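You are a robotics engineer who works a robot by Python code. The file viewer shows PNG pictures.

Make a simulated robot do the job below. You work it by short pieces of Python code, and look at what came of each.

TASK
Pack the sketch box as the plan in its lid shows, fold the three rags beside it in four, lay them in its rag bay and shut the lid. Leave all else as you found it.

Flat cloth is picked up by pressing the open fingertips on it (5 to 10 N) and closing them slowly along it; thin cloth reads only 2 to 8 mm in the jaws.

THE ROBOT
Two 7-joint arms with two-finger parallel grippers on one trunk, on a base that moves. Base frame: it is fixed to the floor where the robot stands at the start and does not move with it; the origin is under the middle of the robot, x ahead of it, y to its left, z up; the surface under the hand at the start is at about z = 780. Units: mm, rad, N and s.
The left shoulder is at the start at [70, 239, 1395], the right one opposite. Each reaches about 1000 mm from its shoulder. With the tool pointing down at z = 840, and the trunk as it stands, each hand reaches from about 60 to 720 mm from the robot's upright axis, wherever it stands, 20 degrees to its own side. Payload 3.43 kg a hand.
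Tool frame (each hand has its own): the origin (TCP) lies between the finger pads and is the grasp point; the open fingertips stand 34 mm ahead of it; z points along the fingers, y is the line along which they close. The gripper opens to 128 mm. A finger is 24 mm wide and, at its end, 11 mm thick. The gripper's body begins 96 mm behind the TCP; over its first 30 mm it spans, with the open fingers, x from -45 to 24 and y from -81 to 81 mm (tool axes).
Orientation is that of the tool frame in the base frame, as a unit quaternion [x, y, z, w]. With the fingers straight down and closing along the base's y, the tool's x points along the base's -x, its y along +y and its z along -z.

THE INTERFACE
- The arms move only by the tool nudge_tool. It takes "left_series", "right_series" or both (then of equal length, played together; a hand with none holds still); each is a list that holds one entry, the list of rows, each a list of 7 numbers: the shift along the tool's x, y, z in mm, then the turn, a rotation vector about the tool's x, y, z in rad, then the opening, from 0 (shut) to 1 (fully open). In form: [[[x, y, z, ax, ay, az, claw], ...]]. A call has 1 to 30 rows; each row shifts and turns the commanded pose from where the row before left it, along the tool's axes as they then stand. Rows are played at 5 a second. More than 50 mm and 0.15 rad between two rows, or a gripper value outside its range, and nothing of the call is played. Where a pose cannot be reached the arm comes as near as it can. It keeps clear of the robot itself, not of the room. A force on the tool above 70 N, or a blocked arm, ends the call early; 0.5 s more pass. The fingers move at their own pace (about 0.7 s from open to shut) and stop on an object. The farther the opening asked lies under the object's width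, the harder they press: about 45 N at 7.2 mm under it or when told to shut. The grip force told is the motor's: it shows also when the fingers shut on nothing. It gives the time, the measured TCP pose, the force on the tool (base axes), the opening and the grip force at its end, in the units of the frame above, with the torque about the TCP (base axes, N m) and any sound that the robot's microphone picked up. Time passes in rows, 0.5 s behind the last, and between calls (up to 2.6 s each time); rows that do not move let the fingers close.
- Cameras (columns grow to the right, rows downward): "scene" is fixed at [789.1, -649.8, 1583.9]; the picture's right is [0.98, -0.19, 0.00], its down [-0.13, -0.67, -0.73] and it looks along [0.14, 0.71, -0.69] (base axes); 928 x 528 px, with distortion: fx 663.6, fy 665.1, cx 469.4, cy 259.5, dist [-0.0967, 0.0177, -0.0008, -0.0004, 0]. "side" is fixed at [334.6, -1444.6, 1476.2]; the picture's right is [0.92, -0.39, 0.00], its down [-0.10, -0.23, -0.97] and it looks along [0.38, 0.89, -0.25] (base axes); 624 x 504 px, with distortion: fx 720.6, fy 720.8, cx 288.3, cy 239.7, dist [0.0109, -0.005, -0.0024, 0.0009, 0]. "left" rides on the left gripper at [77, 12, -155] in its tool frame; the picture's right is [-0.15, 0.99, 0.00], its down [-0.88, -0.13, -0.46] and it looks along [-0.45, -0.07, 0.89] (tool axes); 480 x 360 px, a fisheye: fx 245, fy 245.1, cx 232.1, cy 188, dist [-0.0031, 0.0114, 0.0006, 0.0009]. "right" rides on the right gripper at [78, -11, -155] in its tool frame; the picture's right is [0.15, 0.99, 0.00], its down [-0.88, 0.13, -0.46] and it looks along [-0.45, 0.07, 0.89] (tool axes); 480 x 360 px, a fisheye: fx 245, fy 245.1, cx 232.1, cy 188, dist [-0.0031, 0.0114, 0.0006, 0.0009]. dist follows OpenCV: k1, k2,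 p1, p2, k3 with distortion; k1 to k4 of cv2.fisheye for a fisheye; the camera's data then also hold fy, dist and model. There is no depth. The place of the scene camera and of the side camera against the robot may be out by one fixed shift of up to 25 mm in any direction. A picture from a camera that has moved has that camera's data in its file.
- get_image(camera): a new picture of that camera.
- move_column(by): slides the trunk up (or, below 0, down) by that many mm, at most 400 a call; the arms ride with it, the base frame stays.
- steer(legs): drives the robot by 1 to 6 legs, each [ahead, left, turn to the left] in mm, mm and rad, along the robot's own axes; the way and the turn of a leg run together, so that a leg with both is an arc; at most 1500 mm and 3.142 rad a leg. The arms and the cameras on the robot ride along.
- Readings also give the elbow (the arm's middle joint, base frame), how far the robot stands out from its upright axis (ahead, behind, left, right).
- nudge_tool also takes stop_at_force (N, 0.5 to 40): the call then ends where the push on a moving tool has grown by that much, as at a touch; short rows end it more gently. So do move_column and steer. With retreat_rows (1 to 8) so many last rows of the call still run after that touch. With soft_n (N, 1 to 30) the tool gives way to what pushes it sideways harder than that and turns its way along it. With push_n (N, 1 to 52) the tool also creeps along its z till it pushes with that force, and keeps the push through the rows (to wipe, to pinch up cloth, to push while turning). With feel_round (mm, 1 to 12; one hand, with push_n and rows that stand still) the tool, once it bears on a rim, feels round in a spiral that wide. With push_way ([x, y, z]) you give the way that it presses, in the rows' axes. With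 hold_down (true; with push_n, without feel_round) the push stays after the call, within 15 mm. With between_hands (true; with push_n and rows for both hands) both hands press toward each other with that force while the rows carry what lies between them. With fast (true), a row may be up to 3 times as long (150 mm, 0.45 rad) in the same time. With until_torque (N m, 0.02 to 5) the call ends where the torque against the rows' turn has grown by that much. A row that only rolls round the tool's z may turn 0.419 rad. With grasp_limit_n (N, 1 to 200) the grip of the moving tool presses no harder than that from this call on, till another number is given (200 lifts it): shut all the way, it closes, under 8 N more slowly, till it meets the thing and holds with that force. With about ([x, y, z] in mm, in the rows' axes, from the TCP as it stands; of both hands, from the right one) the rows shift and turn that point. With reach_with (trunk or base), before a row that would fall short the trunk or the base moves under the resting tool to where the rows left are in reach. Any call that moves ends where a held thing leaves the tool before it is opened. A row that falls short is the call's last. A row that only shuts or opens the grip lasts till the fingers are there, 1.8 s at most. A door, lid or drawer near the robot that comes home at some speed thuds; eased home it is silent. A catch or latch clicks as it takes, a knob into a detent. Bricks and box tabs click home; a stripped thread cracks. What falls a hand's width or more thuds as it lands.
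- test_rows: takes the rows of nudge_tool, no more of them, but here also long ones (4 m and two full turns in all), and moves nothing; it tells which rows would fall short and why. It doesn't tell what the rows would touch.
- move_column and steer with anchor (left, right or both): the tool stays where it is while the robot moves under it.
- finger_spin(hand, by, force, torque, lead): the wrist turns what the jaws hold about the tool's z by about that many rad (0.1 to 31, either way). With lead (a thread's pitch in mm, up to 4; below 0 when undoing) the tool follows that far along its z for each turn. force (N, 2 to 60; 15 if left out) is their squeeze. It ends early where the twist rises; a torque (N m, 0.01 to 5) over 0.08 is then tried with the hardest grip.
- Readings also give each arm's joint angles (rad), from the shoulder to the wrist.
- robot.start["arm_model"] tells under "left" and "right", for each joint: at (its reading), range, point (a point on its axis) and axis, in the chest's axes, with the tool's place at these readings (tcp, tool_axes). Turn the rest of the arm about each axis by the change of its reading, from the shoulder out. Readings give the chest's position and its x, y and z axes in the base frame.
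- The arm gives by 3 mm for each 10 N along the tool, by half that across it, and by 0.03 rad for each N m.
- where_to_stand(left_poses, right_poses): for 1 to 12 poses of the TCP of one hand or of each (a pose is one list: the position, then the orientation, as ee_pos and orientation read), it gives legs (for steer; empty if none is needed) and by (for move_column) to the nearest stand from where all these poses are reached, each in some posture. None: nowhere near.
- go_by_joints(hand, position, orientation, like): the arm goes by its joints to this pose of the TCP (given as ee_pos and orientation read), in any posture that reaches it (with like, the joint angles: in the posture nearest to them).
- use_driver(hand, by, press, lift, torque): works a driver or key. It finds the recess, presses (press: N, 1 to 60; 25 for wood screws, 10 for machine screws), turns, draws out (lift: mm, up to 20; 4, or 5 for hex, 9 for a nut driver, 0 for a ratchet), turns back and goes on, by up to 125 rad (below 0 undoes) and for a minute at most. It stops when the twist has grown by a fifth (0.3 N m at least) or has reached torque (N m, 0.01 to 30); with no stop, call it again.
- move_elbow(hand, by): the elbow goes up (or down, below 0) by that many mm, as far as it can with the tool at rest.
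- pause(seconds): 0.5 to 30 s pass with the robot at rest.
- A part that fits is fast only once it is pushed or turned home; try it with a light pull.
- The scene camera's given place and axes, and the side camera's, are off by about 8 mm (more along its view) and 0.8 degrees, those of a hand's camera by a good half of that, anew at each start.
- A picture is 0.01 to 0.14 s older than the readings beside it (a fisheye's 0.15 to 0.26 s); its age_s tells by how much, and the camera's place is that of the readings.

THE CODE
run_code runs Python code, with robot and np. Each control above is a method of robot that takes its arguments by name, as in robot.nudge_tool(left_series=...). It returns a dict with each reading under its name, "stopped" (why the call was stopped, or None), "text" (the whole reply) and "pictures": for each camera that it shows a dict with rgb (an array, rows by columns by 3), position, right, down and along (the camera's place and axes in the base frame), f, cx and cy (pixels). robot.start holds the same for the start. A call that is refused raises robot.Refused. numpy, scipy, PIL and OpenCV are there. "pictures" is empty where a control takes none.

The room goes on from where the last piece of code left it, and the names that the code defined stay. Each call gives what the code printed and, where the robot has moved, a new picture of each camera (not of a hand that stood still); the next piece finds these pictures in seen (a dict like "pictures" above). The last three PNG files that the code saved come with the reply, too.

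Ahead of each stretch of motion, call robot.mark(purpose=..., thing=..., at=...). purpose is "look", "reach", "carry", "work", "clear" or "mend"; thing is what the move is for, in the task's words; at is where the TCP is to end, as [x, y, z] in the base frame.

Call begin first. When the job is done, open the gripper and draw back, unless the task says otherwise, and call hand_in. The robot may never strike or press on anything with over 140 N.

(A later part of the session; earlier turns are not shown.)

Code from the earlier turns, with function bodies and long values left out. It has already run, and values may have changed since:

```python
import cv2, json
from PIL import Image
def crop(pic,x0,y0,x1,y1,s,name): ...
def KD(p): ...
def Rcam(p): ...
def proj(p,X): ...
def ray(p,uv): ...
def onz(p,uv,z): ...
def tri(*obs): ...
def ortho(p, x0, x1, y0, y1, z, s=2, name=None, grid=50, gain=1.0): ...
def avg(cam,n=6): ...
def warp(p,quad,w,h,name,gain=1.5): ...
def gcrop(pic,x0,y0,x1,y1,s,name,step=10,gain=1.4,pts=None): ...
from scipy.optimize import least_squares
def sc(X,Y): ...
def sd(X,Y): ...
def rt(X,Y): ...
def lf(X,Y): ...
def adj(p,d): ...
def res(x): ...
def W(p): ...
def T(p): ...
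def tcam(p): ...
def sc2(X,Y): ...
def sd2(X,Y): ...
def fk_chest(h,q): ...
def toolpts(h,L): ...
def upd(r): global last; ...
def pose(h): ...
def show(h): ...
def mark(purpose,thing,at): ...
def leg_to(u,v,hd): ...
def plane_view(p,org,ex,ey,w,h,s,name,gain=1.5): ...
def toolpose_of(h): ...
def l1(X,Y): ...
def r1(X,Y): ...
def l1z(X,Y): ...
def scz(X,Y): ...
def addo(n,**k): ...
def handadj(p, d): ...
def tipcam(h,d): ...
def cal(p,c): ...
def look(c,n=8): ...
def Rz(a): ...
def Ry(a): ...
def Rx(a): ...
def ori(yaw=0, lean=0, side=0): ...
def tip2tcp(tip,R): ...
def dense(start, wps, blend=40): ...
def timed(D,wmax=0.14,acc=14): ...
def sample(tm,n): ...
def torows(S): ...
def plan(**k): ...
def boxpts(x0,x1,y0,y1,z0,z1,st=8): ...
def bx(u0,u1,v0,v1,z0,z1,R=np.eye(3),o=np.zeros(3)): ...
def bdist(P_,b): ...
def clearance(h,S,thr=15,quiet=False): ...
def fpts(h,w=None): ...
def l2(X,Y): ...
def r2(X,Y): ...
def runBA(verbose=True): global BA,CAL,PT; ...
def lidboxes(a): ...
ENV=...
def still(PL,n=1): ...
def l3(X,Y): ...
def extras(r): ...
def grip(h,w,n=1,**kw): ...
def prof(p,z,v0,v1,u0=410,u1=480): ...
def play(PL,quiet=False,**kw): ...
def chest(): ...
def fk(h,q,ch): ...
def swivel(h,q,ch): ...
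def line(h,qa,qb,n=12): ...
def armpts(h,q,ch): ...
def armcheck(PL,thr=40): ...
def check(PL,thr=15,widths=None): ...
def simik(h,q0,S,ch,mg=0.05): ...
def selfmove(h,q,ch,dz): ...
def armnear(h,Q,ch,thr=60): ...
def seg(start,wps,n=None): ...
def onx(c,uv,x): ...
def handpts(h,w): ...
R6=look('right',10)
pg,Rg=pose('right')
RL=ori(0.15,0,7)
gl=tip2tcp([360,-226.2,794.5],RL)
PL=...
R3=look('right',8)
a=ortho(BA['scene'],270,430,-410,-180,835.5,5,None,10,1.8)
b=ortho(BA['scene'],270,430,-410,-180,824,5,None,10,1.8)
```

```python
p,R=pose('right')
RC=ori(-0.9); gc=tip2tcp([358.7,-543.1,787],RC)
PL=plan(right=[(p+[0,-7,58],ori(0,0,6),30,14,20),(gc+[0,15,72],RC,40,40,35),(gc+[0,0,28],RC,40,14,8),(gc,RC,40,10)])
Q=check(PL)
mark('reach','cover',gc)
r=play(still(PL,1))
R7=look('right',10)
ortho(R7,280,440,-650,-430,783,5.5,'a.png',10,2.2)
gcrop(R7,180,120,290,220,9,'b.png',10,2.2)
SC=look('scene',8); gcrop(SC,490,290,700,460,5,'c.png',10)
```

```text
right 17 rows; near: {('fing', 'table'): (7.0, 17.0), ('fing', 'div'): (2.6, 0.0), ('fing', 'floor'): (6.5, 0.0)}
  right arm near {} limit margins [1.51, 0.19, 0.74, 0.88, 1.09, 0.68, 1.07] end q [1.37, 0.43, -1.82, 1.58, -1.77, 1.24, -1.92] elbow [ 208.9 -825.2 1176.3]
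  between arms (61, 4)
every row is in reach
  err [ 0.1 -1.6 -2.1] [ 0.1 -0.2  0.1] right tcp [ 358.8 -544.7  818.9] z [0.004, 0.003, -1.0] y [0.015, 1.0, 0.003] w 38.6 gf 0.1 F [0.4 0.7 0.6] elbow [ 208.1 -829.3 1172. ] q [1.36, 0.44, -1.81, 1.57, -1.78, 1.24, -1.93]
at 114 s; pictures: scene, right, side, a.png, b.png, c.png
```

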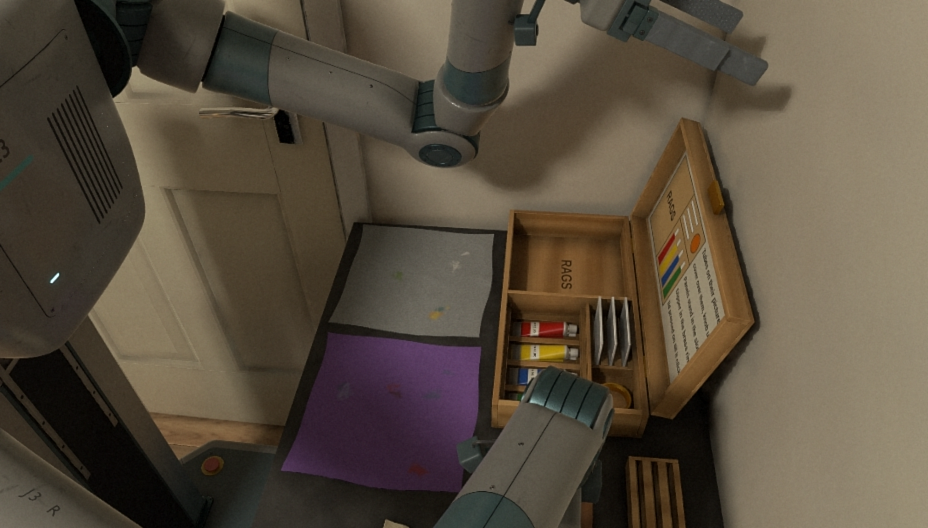

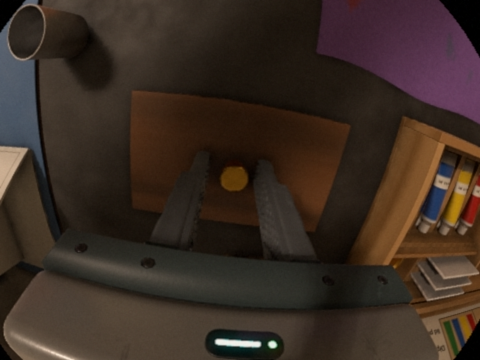

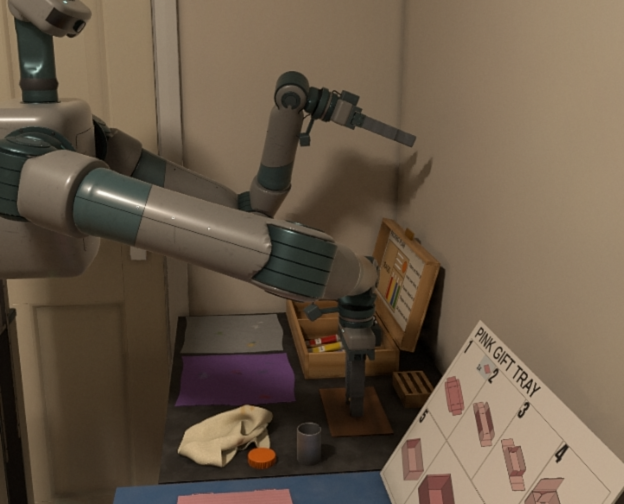

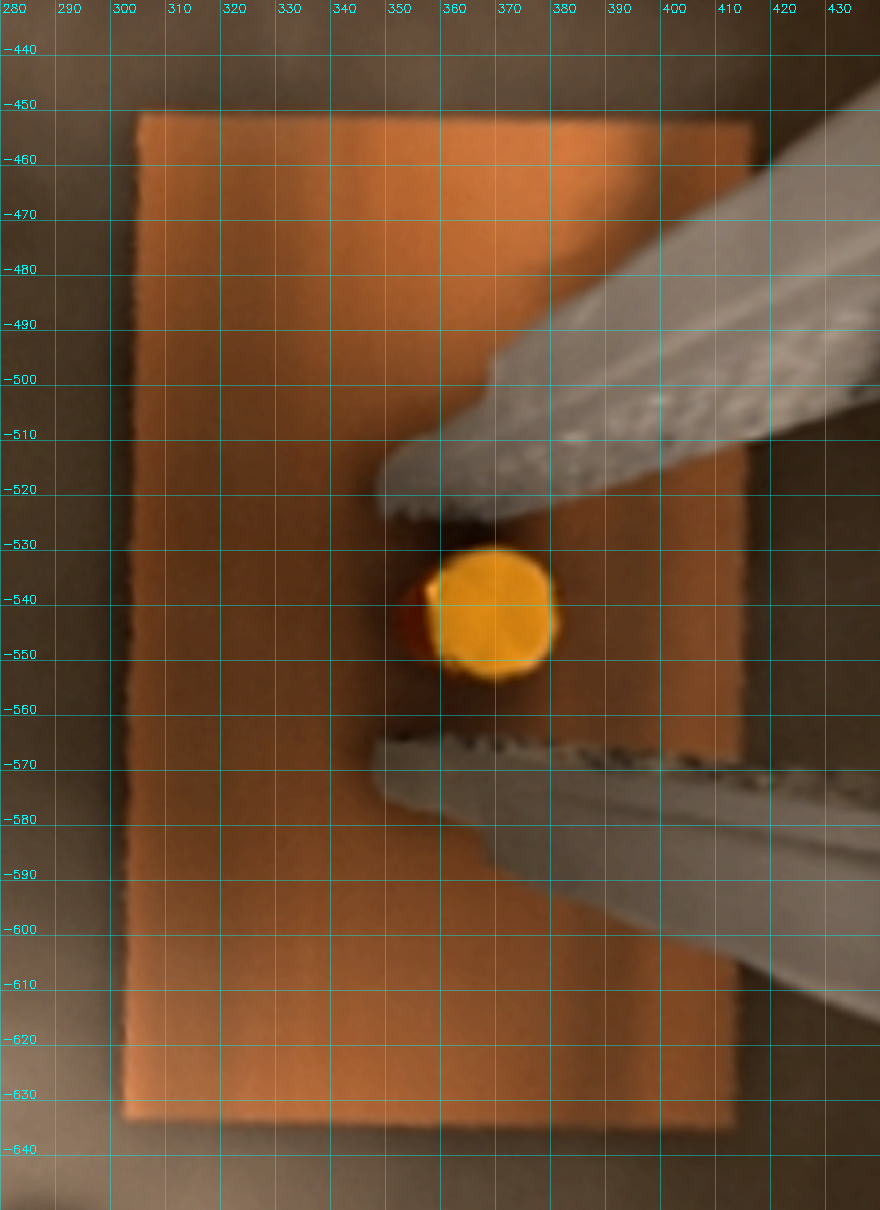

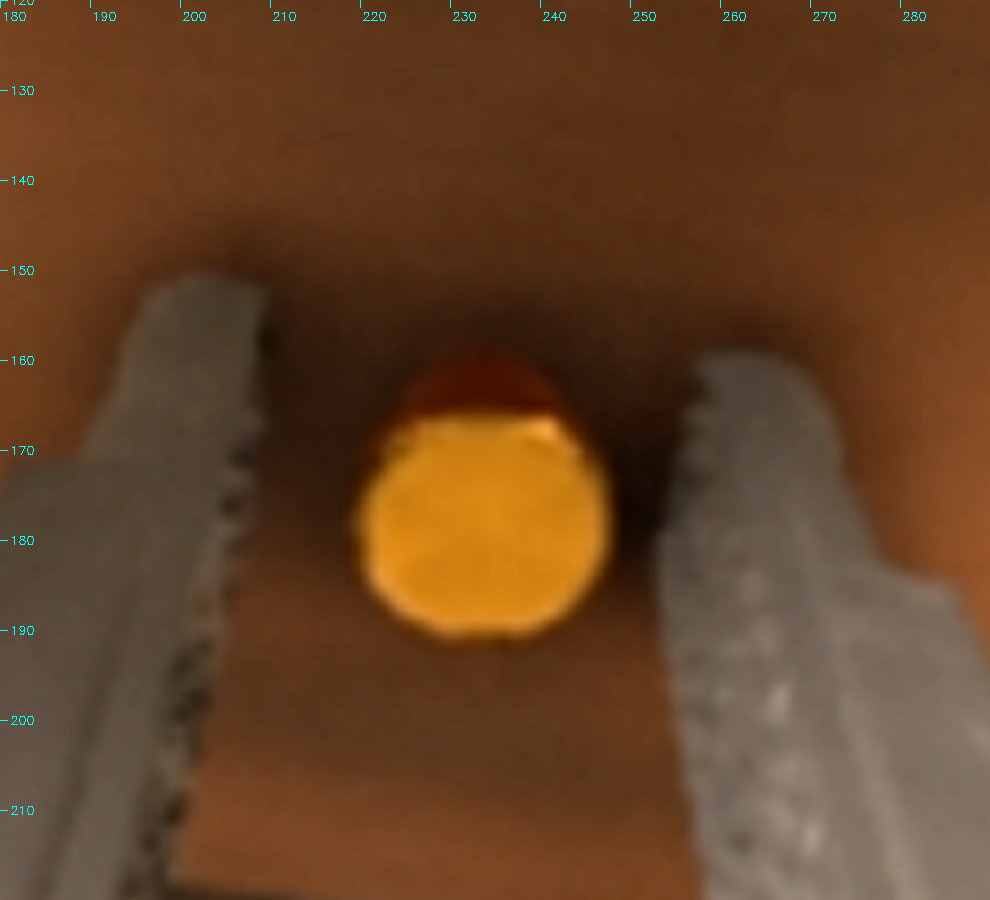

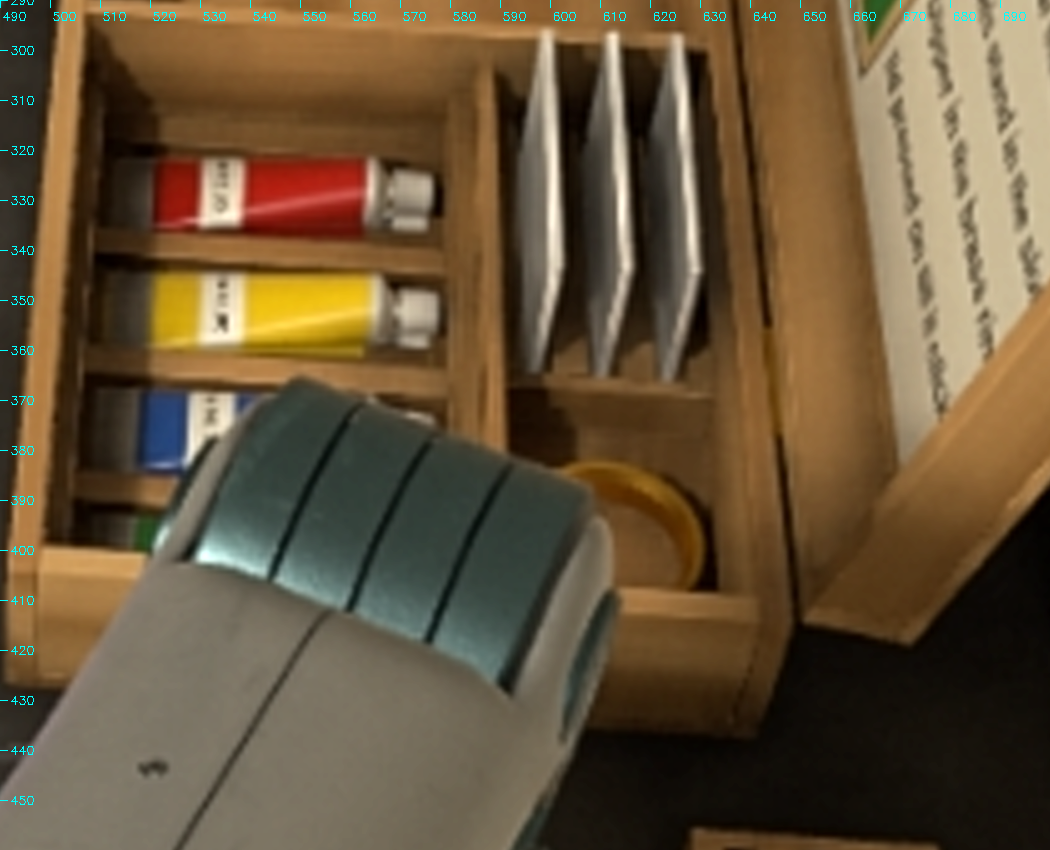

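```python
p,R=pose('right')
r=upd(robot.nudge_tool(right_series=[[[float(v) for v in R.T@[0.5,1.6,0]]+[0,0,0,28/128]]])); 
grip('right',0,grasp_limit_n=28)
pg,Rg=pose('right')
R7=look('right',8); ortho(R7,280,440,-650,-430,783,4,'a.png',10,2.2)
off=pg-np.array([359.5,-542.8,780]); print(off)
RD=Rz(1.25)@Rg; gd=np.array([349,-292,815])+off
PL=plan(right=[(pg+[-4,0,74],Rg,0,18,25),(np.r_[gd[:2],pg[2]+74],RD,0,30,12),(np.r_[gd[:2],pg[2]+59],RD,0,8)])
Q=check(PL,widths=20)
mark('carry','cover',gd)
r=play(still(PL,1))
R8=look('right',10); SC=look('scene',8)
zc=pose('right')[0][2]-off[2]+3; print(zc)
a=ortho(R8,270,430,-410,-180,835.5,5,None,10,2.2); b=ortho(R8,270,430,-410,-180,zc,5,None,10,2.2)
Image.fromarray(np.hstack([a,b])).save('b.png')
```

```text
right tcp [ 359.7 -541.9  818.8] z [-0.003, 0.004, -1.0] y [0.015, 1.0, 0.004] w 20.7 gf 25.9 F [-0.2 -0.6 -0.4] elbow [ 209.1 -825.9 1171. ] q [1.35, 0.43, -1.81, 1.56, -1.78, 1.24, -1.93]
[ 0.2  0.9 38.8]
right 15 rows; near: {('fing', 'table'): (4.7, 0.0)}
  right arm near {} limit margins [1.51, 0.3, 0.76, 0.86, 1.09, 0.63, 1.07] end q [1.4, -0.1, -1.74, 1.2, -1.68, 1.36, -1.82] elbow [ 232.4 -602.2 1188.2]
  between arms (61, 13)
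every row is in reach
  err [-0.2 -0.5  0.3] [ 0.2 -0.1 -0.2] right tcp [ 349.  -291.6  878.1] z [-0.001, 0.008, -1.0] y [-0.004, 1.0, 0.008] w 20.7 gf 25.7 F [ 0.2  1.  -1.1] elbow [ 233.9 -606.  1189. ] q [1.4, -0.09, -1.74, 1.21, -1.68, 1.36, -1.82]
842.3000000000001
at 120 s; pictures: scene, right, side, a.png, b.png
```

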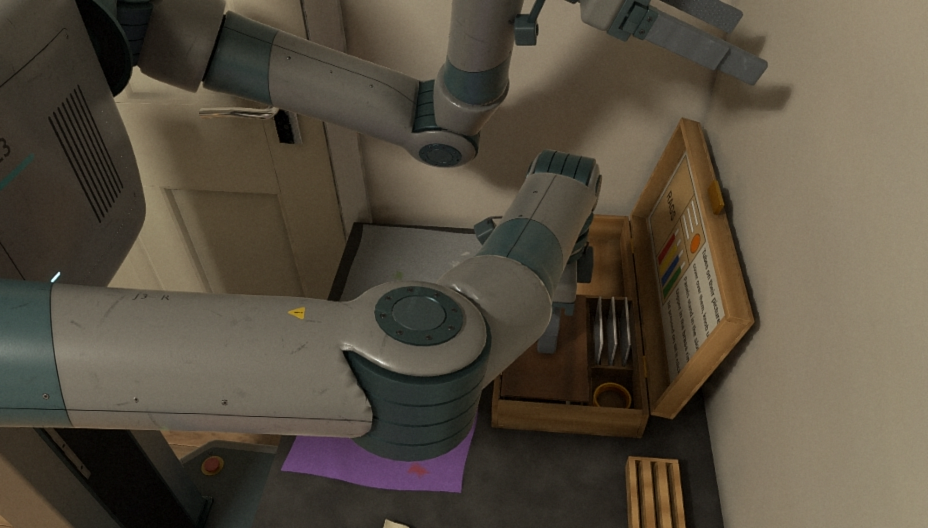

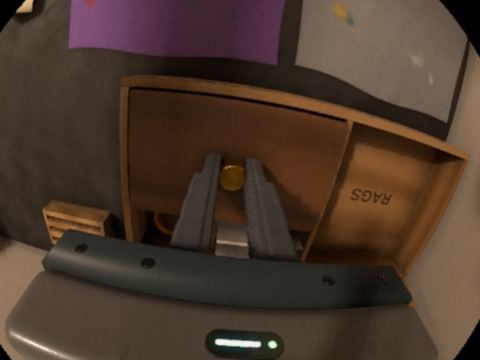

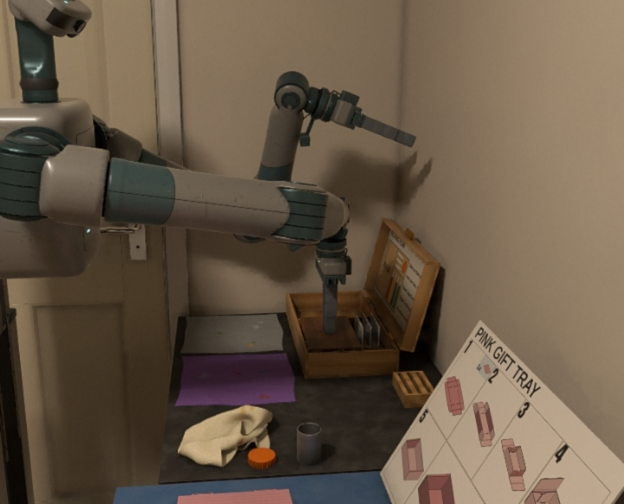

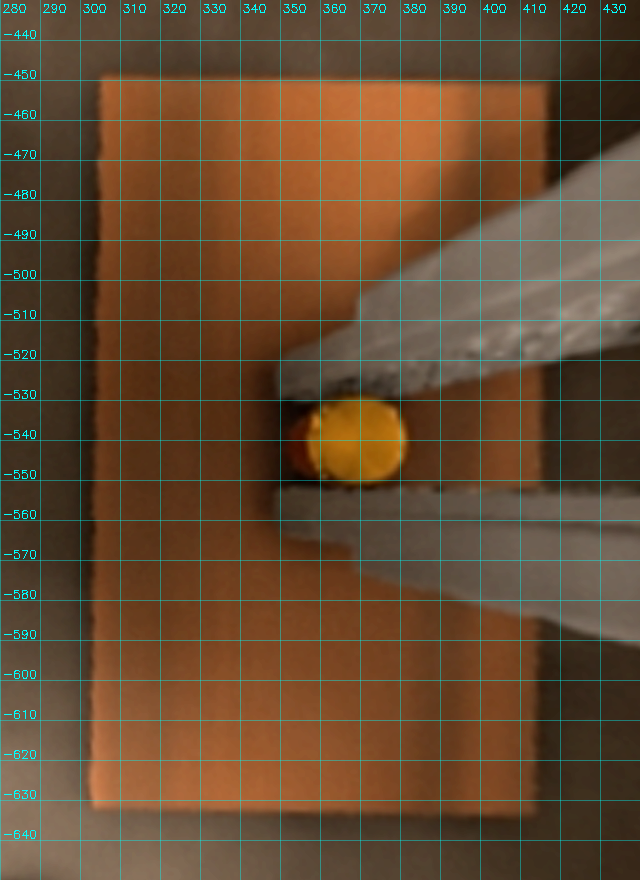

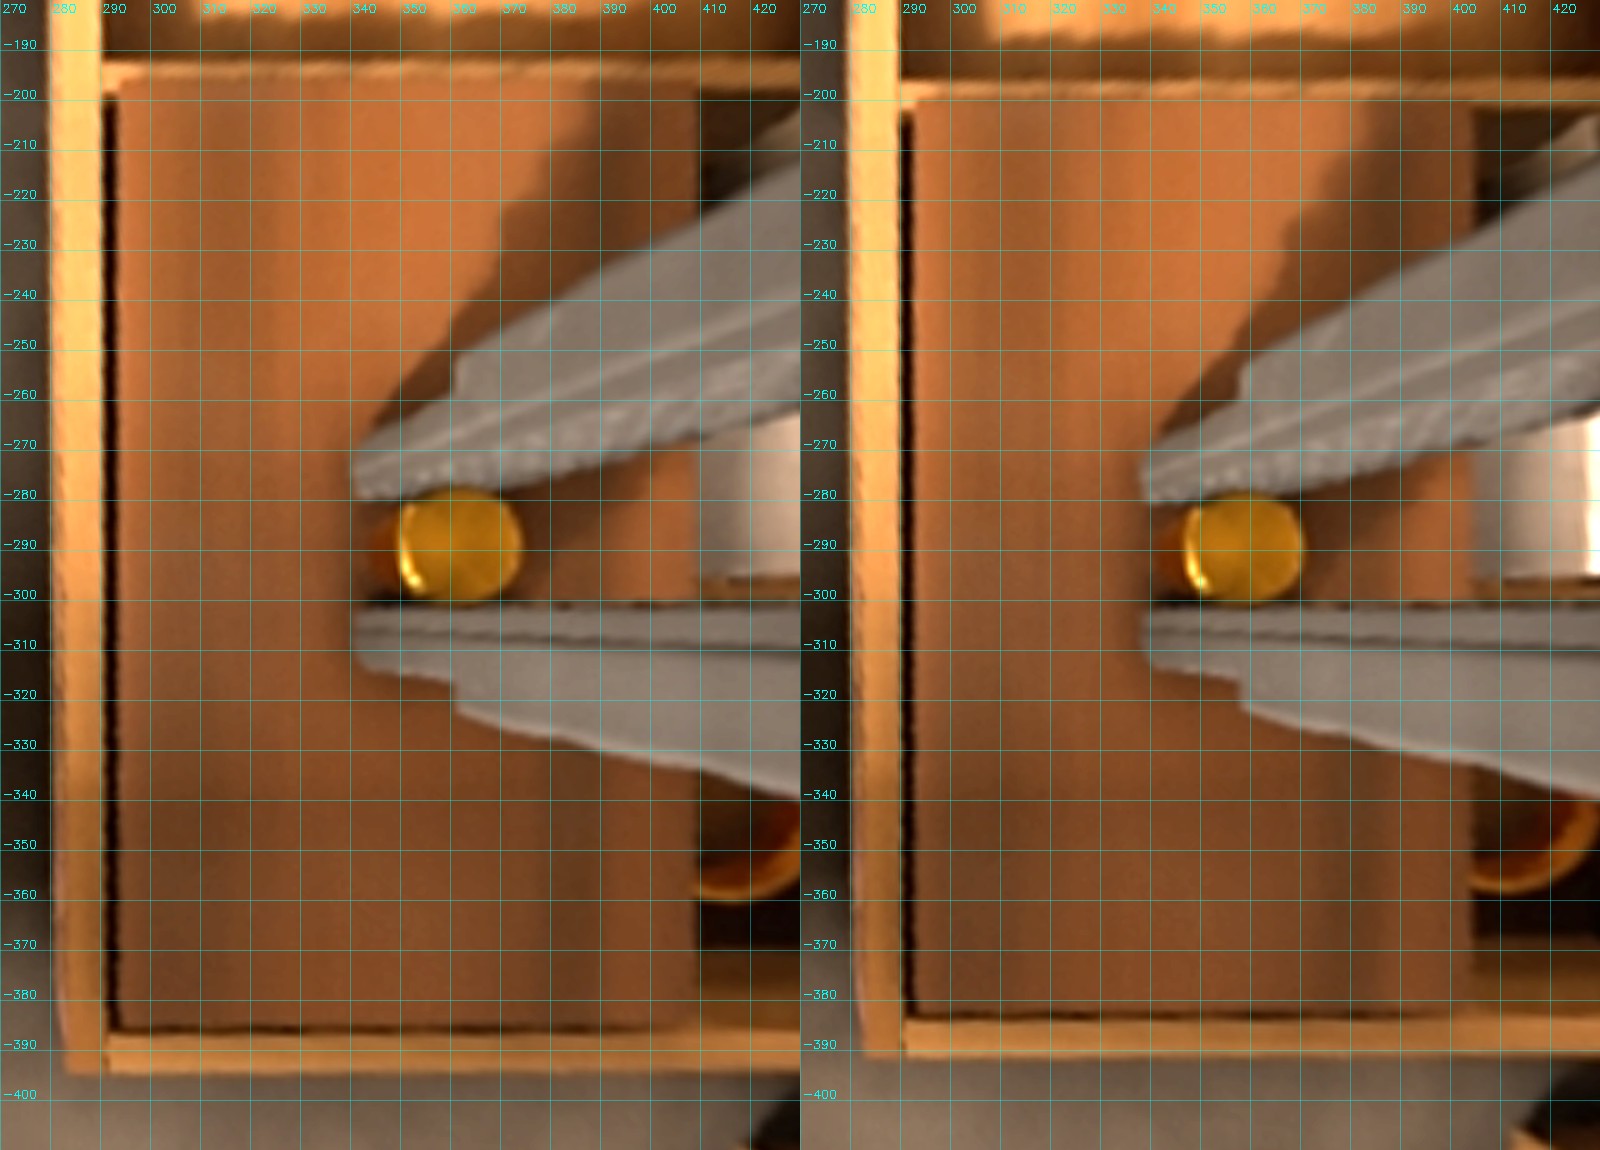

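```python
p,R=pose('right'); R2_=Rz(0.25)@Rx(-0.2)@R
r=play(plan(right=[(p+[0,-1.6,-1.5],R2_,0,3,1),(np.array([p[0],p[1]-1.6,808+off[2]]),R2_,0,4)]),stop_at_force=4)
print('cover underside z',pose('right')[0][2]-off[2])
```

```text
STOP: stopped in row 9 (right hand): the force on the tool changed by as much as was asked; the commanded pose now lies on the row's line, as far along as the tool got ["stopped in row 9 (right hand): the force on the tool changed by as much as was asked; the commanded pose now lies on the row's line, as far along as the tool got"]
  err [-0.2  0.4  6. ] [0.2 0.1 0.2] right tcp [ 348.8 -292.8  852.8] z [-0.003, 0.008, -1.0] y [-0.012, 1.0, 0.008] w 20.7 gf 25.6 F [-0.5  0.7  1.2] elbow [ 229.9 -603.  1174. ] q [1.37, -0.1, -1.76, 1.18, -1.7, 1.33, -1.84]
cover underside z 814.0
at 123 s; pictures: scene, right, side
```

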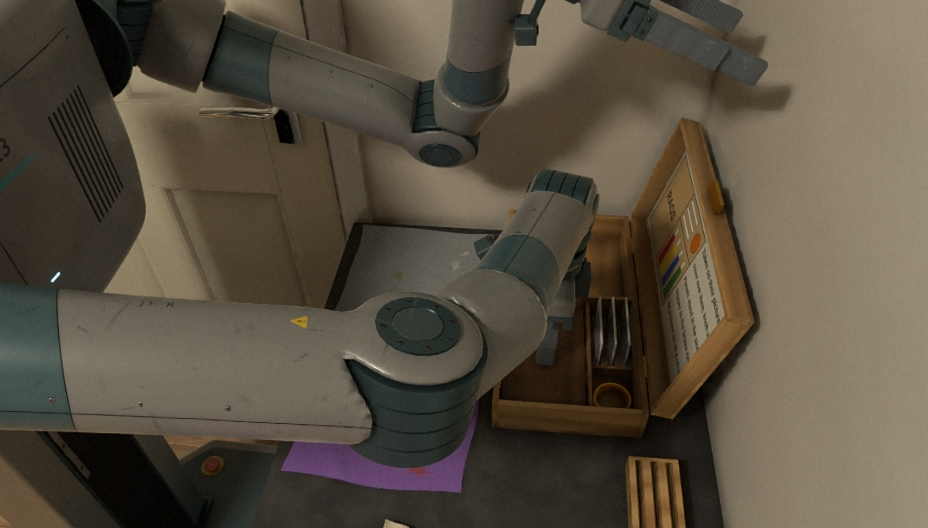

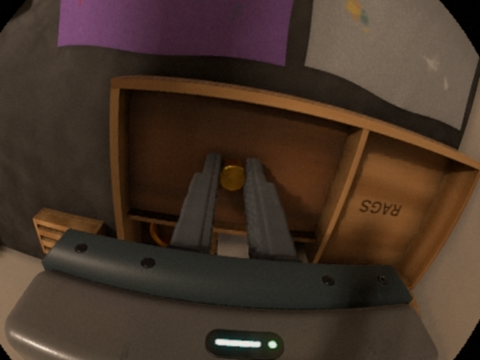

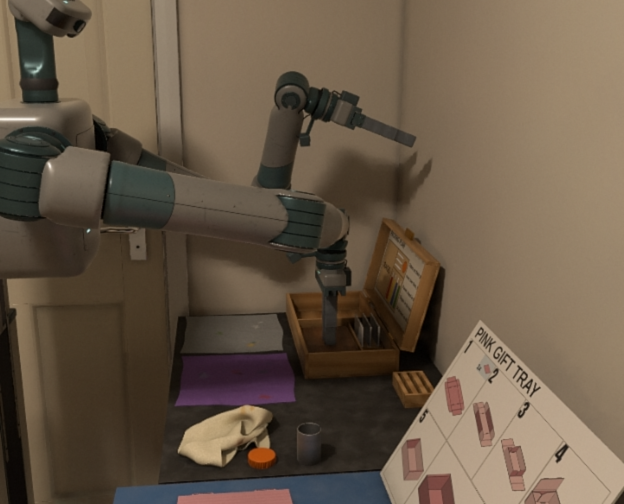

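```python
mark('clear','cover',pose('right')[0]); grip('right',40)
ENV['cover']=bx(292,405,-385,-200,785,817); ENV['knob']=bx(338,360,-304,-282,817,837)
ims=[ortho(c,215,290,-738,-663,837,6,None,10,2.0) for c in (BA['R2'],R7,R6)]
ims2=[ortho(c,135,210,-735,-660,791,6,None,10,1.2) for c in (BA['right'],BA['R1'],R6)]
Image.fromarray(np.vstack([np.hstack(ims),np.hstack(ims2)])).save('a.png')
def circ(c,r,n=24): return np.array([[c[0]+r*np.cos(a),c[1]+r*np.sin(a),c[2]] for a in np.linspace(0,2*np.pi,n,endpoint=False)])
gcrop(BA['side'],235,410,335,475,13,'b.png',10,1.8,proj(BA['side'],np.r_[circ([252.5,-700.3,837],21.5,12),circ([252.5,-700.3,780],21.5,12),circ([171.5,-697.8,791],24,12),circ([171.5,-697.8,780],24,12)]))
```

```text
right tcp [ 349.3 -293.1  852.5] z [-0.003, 0.006, -1.0] y [-0.012, 1.0, 0.006] w 39.7 gf 0.0 F [-0.2  0.1  0.5] elbow [ 229.9 -603.  1174. ] q [1.37, -0.1, -1.76, 1.18, -1.7, 1.33, -1.84]
at 123 s; pictures: scene, right, side, a.png, b.png
```

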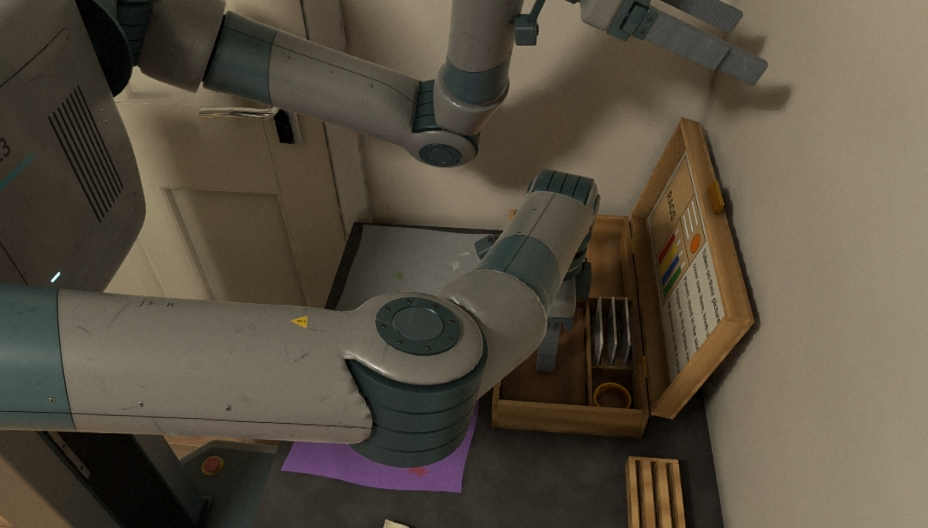

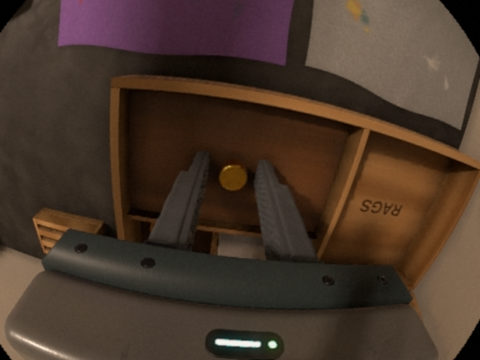

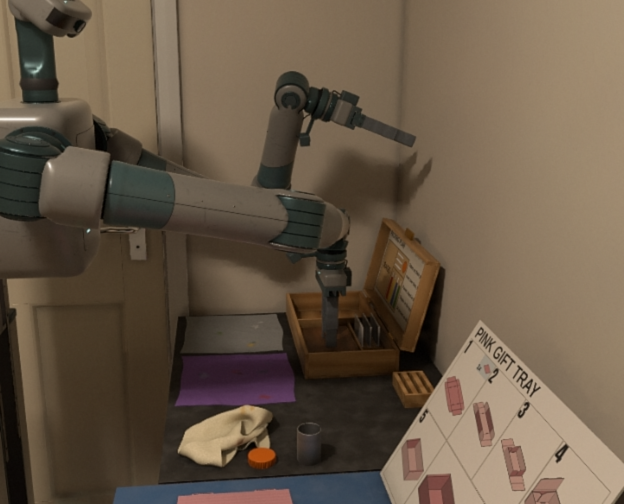

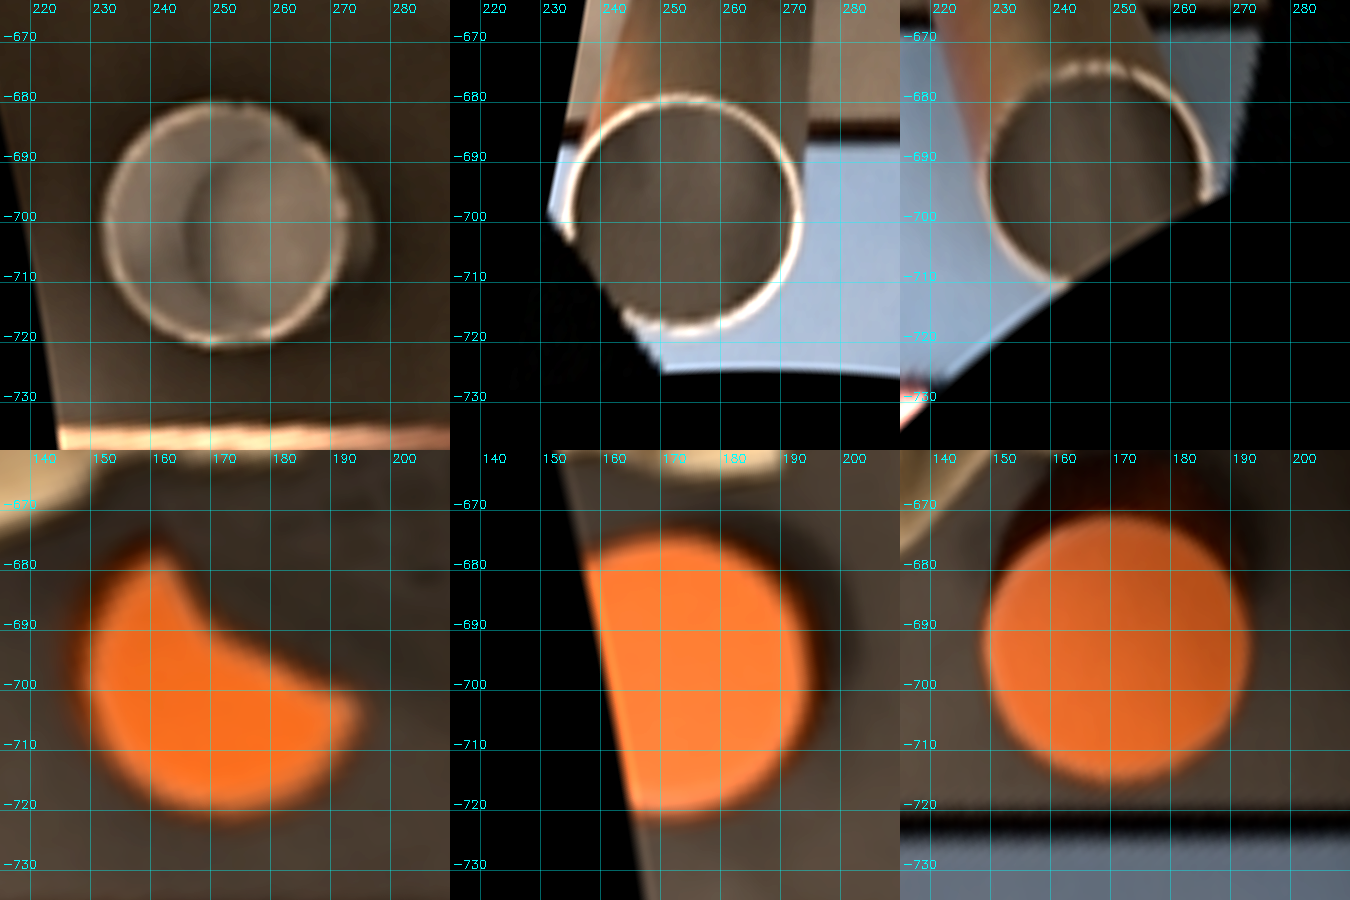

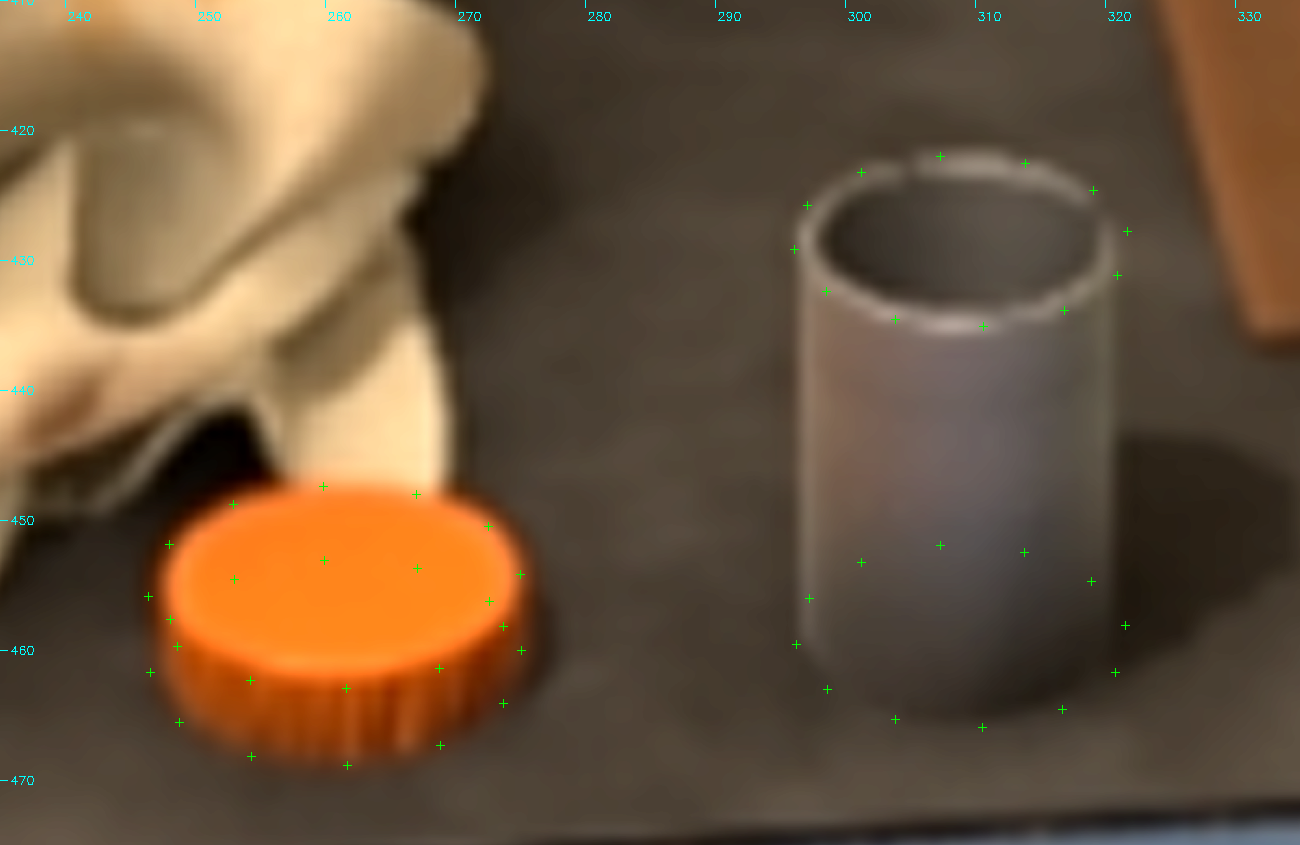

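```python
ENV['cup']=bx(232,273,-721,-680,780,838); ENV['rag']=bx(30,200,-668,-545,780,835)
p,R=pose('right')
RK=ori(-90); gk=tip2tcp([171.8,-697.8,782.5],RK)
PL=plan(right=[(p+[0,-5,42],ori(-3),44,14,15),(gk+[20,25,88],ori(-85),60,40,35),(gk+[0,0,55],RK,60,18,12),(gk,RK,60,11)])
Q=check(PL)
mark('reach','dipper lid',gk)
r=play(still(PL,2))
R9=look('right',12)
a=ortho(R9,135,210,-735,-660,791.5,9,None,10,1.2); b=ortho(R9,215,290,-738,-663,837,9,None,10,2.0)
Image.fromarray(np.hstack([a,b])).save('a.png')
gcrop(R9,60,0,340,260,5,'b.png',20,1.4)
```

```text
right 21 rows; near: {('fing', 'cover'): (1.3, 0.0), ('fing', 'knob'): (7.6, 1.5), ('fing', 'cup'): (13.2, 21.0), ('fing', 'table'): (2.5, 21.0)}
  right arm near {} limit margins [1.53, 0.3, 0.73, 0.22, 0.79, 0.61, 1.16] end q [1.24, 0.94, -1.84, 2.21, -2.07, 1.28, -0.19] elbow [   77.1 -1003.1  1167.8]
  between arms (63, 3)
every row is in reach
  err [-0.3 -0.7  1.4] [-0.1 -0.3  0.2] right tcp [ 171.5 -698.5  817.9] z [0.006, -0.002, -1.0] y [1.0, 0.003, 0.006] w 60.6 gf 0.1 F [-0.2 -0.2  0.6] elbow [   77.8 -1005.1  1165. ] q [1.23, 0.94, -1.83, 2.22, -2.08, 1.29, -0.19]
at 129 s; pictures: scene, right, side, a.png, b.png
```

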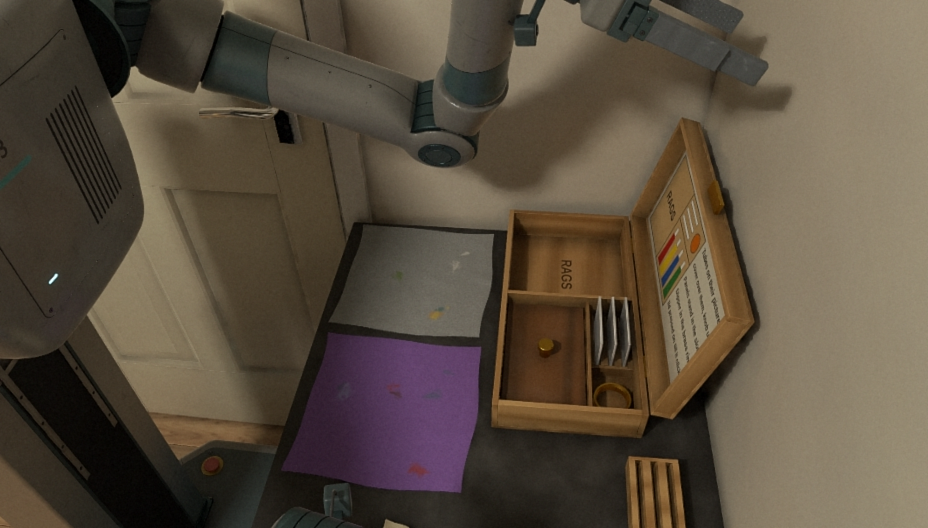

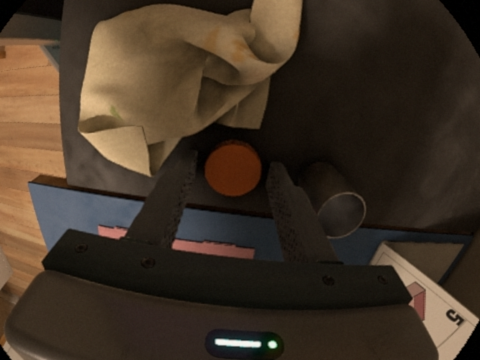

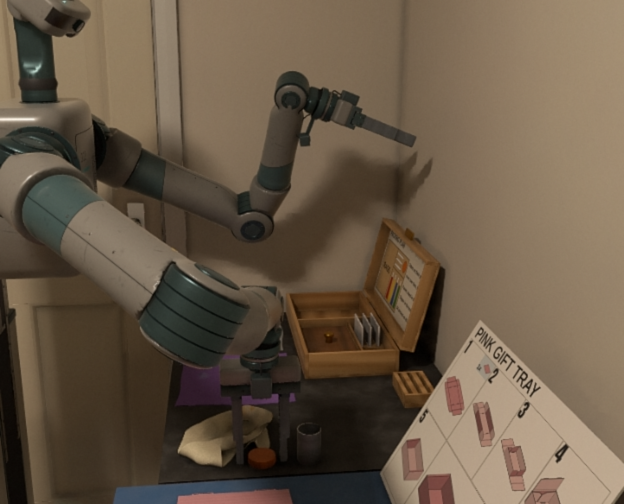

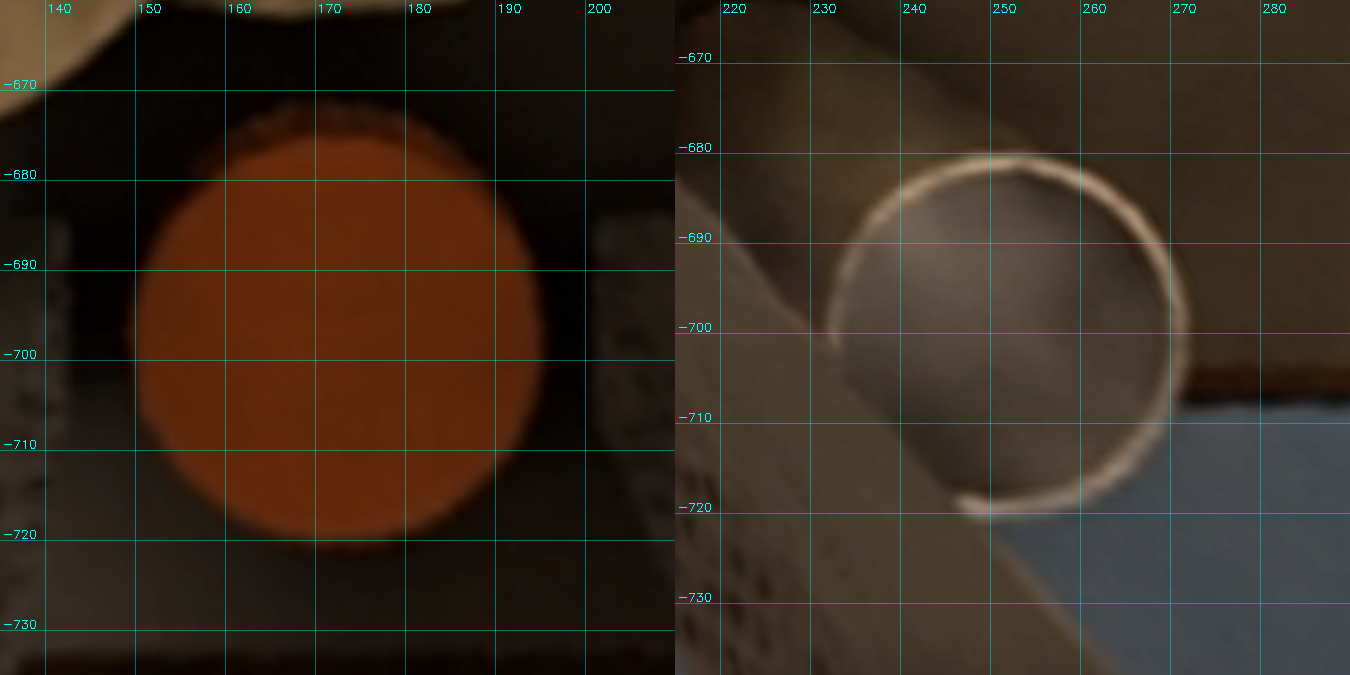

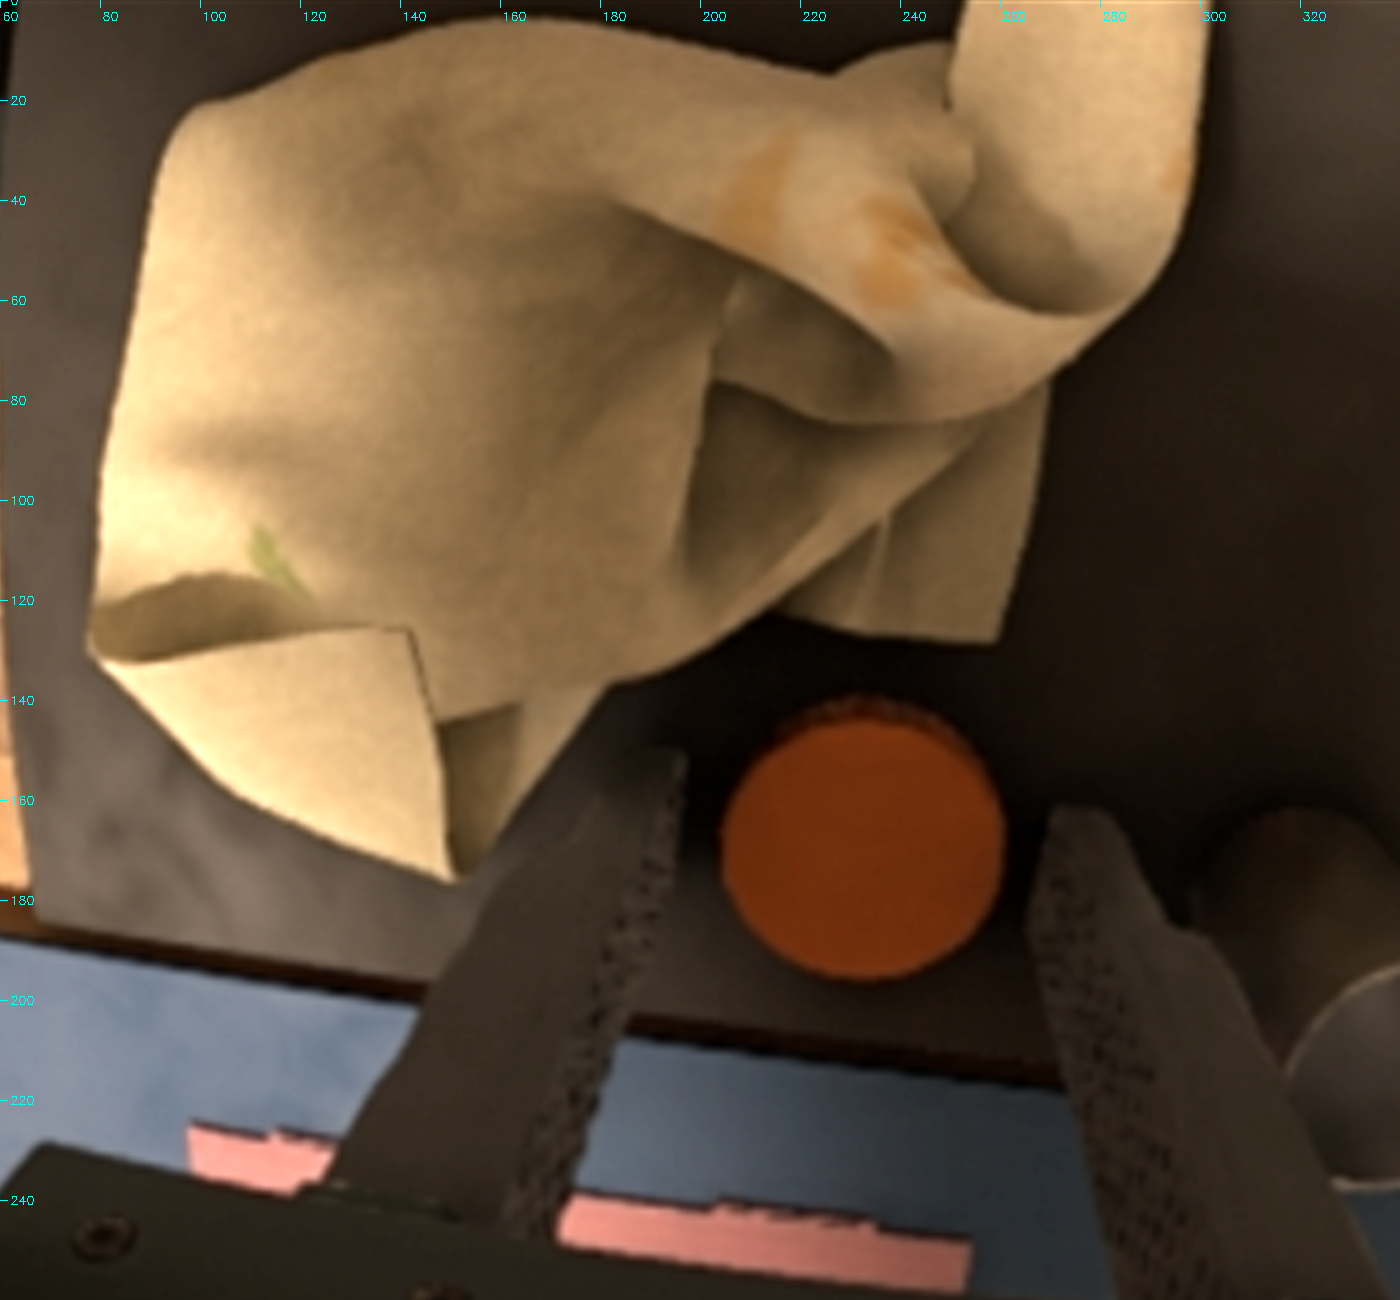

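```python
p,R=pose('right')
r=upd(robot.nudge_tool(right_series=[[[float(v) for v in R.T@[0.6,0.4,-1.5]]+[0,0,0,52/128]]]))
grip('right',0,2,grasp_limit_n=40)
pg,Rg=pose('right'); R10=look('right',10)
def fitorange(c,z,u0,v0):
    s=8; im=ortho(c,u0-32,u0+32,v0-32,v0+32,z,s,None,0).astype(float)
    m=((im[...,0]-im[...,2])>0.5*np.percentile(im[...,0]-im[...,2],75)).astype(np.uint8)
    cnt=max(cv2.findContours(m,cv2.RETR_EXTERNAL,cv2.CHAIN_APPROX_NONE)[0],key=len)[:,0]
    P_=np.c_[u0-32+cnt[:,0]/s,v0+32-cnt[:,1]/s]
    far=(P_-[u0,v0])@(np.array([u0,v0])-c['position'][:2])/np.linalg.norm(np.array([u0,v0])-c['position'][:2])>-6
    so=least_squares(lambda x:np.hypot(*(P_[far]-x[:2]).T)-x[2],[u0,v0,23],loss='soft_l1',f_scale=0.3); return so.x
print(np.round(fitorange(R9,791.5,172,-698),2).tolist(),np.round(fitorange(R10,791.5,172,-698),2).tolist())
lc=fitorange(R10,791.5,172,-698)
a=ortho(R10,135,210,-735,-660,791.5,9,None,10,1.6); b=ortho(R10,215,290,-738,-663,837,9,None,10,2.0)
Image.fromarray(np.hstack([a,b])).save('a.png')
offl=pg-np.r_[lc[:2],780]; print(offl)
tc_=np.array([252.0,-700.3,837])+offl
PL=plan(right=[(pg+[0,0,72],Rg,0,18,20),(tc_+[0,0,15],Rg,0,20,8),(tc_+[0,0,5],Rg,0,6)])
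ENV.pop('cup'); Q=check(PL,widths=46)
```

```text
right tcp [ 172.2 -697.3  816.7] z [0.003, 0.0, -1.0] y [1.0, 0.003, 0.003] w 44.5 gf 38.8 F [-0.2 -0.6  0.4] elbow [   78.4 -1003.8  1164. ] q [1.23, 0.94, -1.83, 2.21, -2.08, 1.29, -0.19]
[172.38, -697.84, 22.73] [172.47, -699.61, 22.1]
[-0.3  2.3 36.7]
right 10 rows; near: {('fing', 'table'): (2.6, 0.0)}
  right arm near {} limit margins [1.58, 1.3, 0.74, 0.22, 0.79, 0.63, 2.64] end q [1.37, 0.9, -1.75, 2.06, -1.85, 1.34, -0.36] elbow [ 102.1 -992.  1202.2]
  between arms (380, 8)
every row is in reach
at 130 s; pictures: scene, right, side, a.png
```

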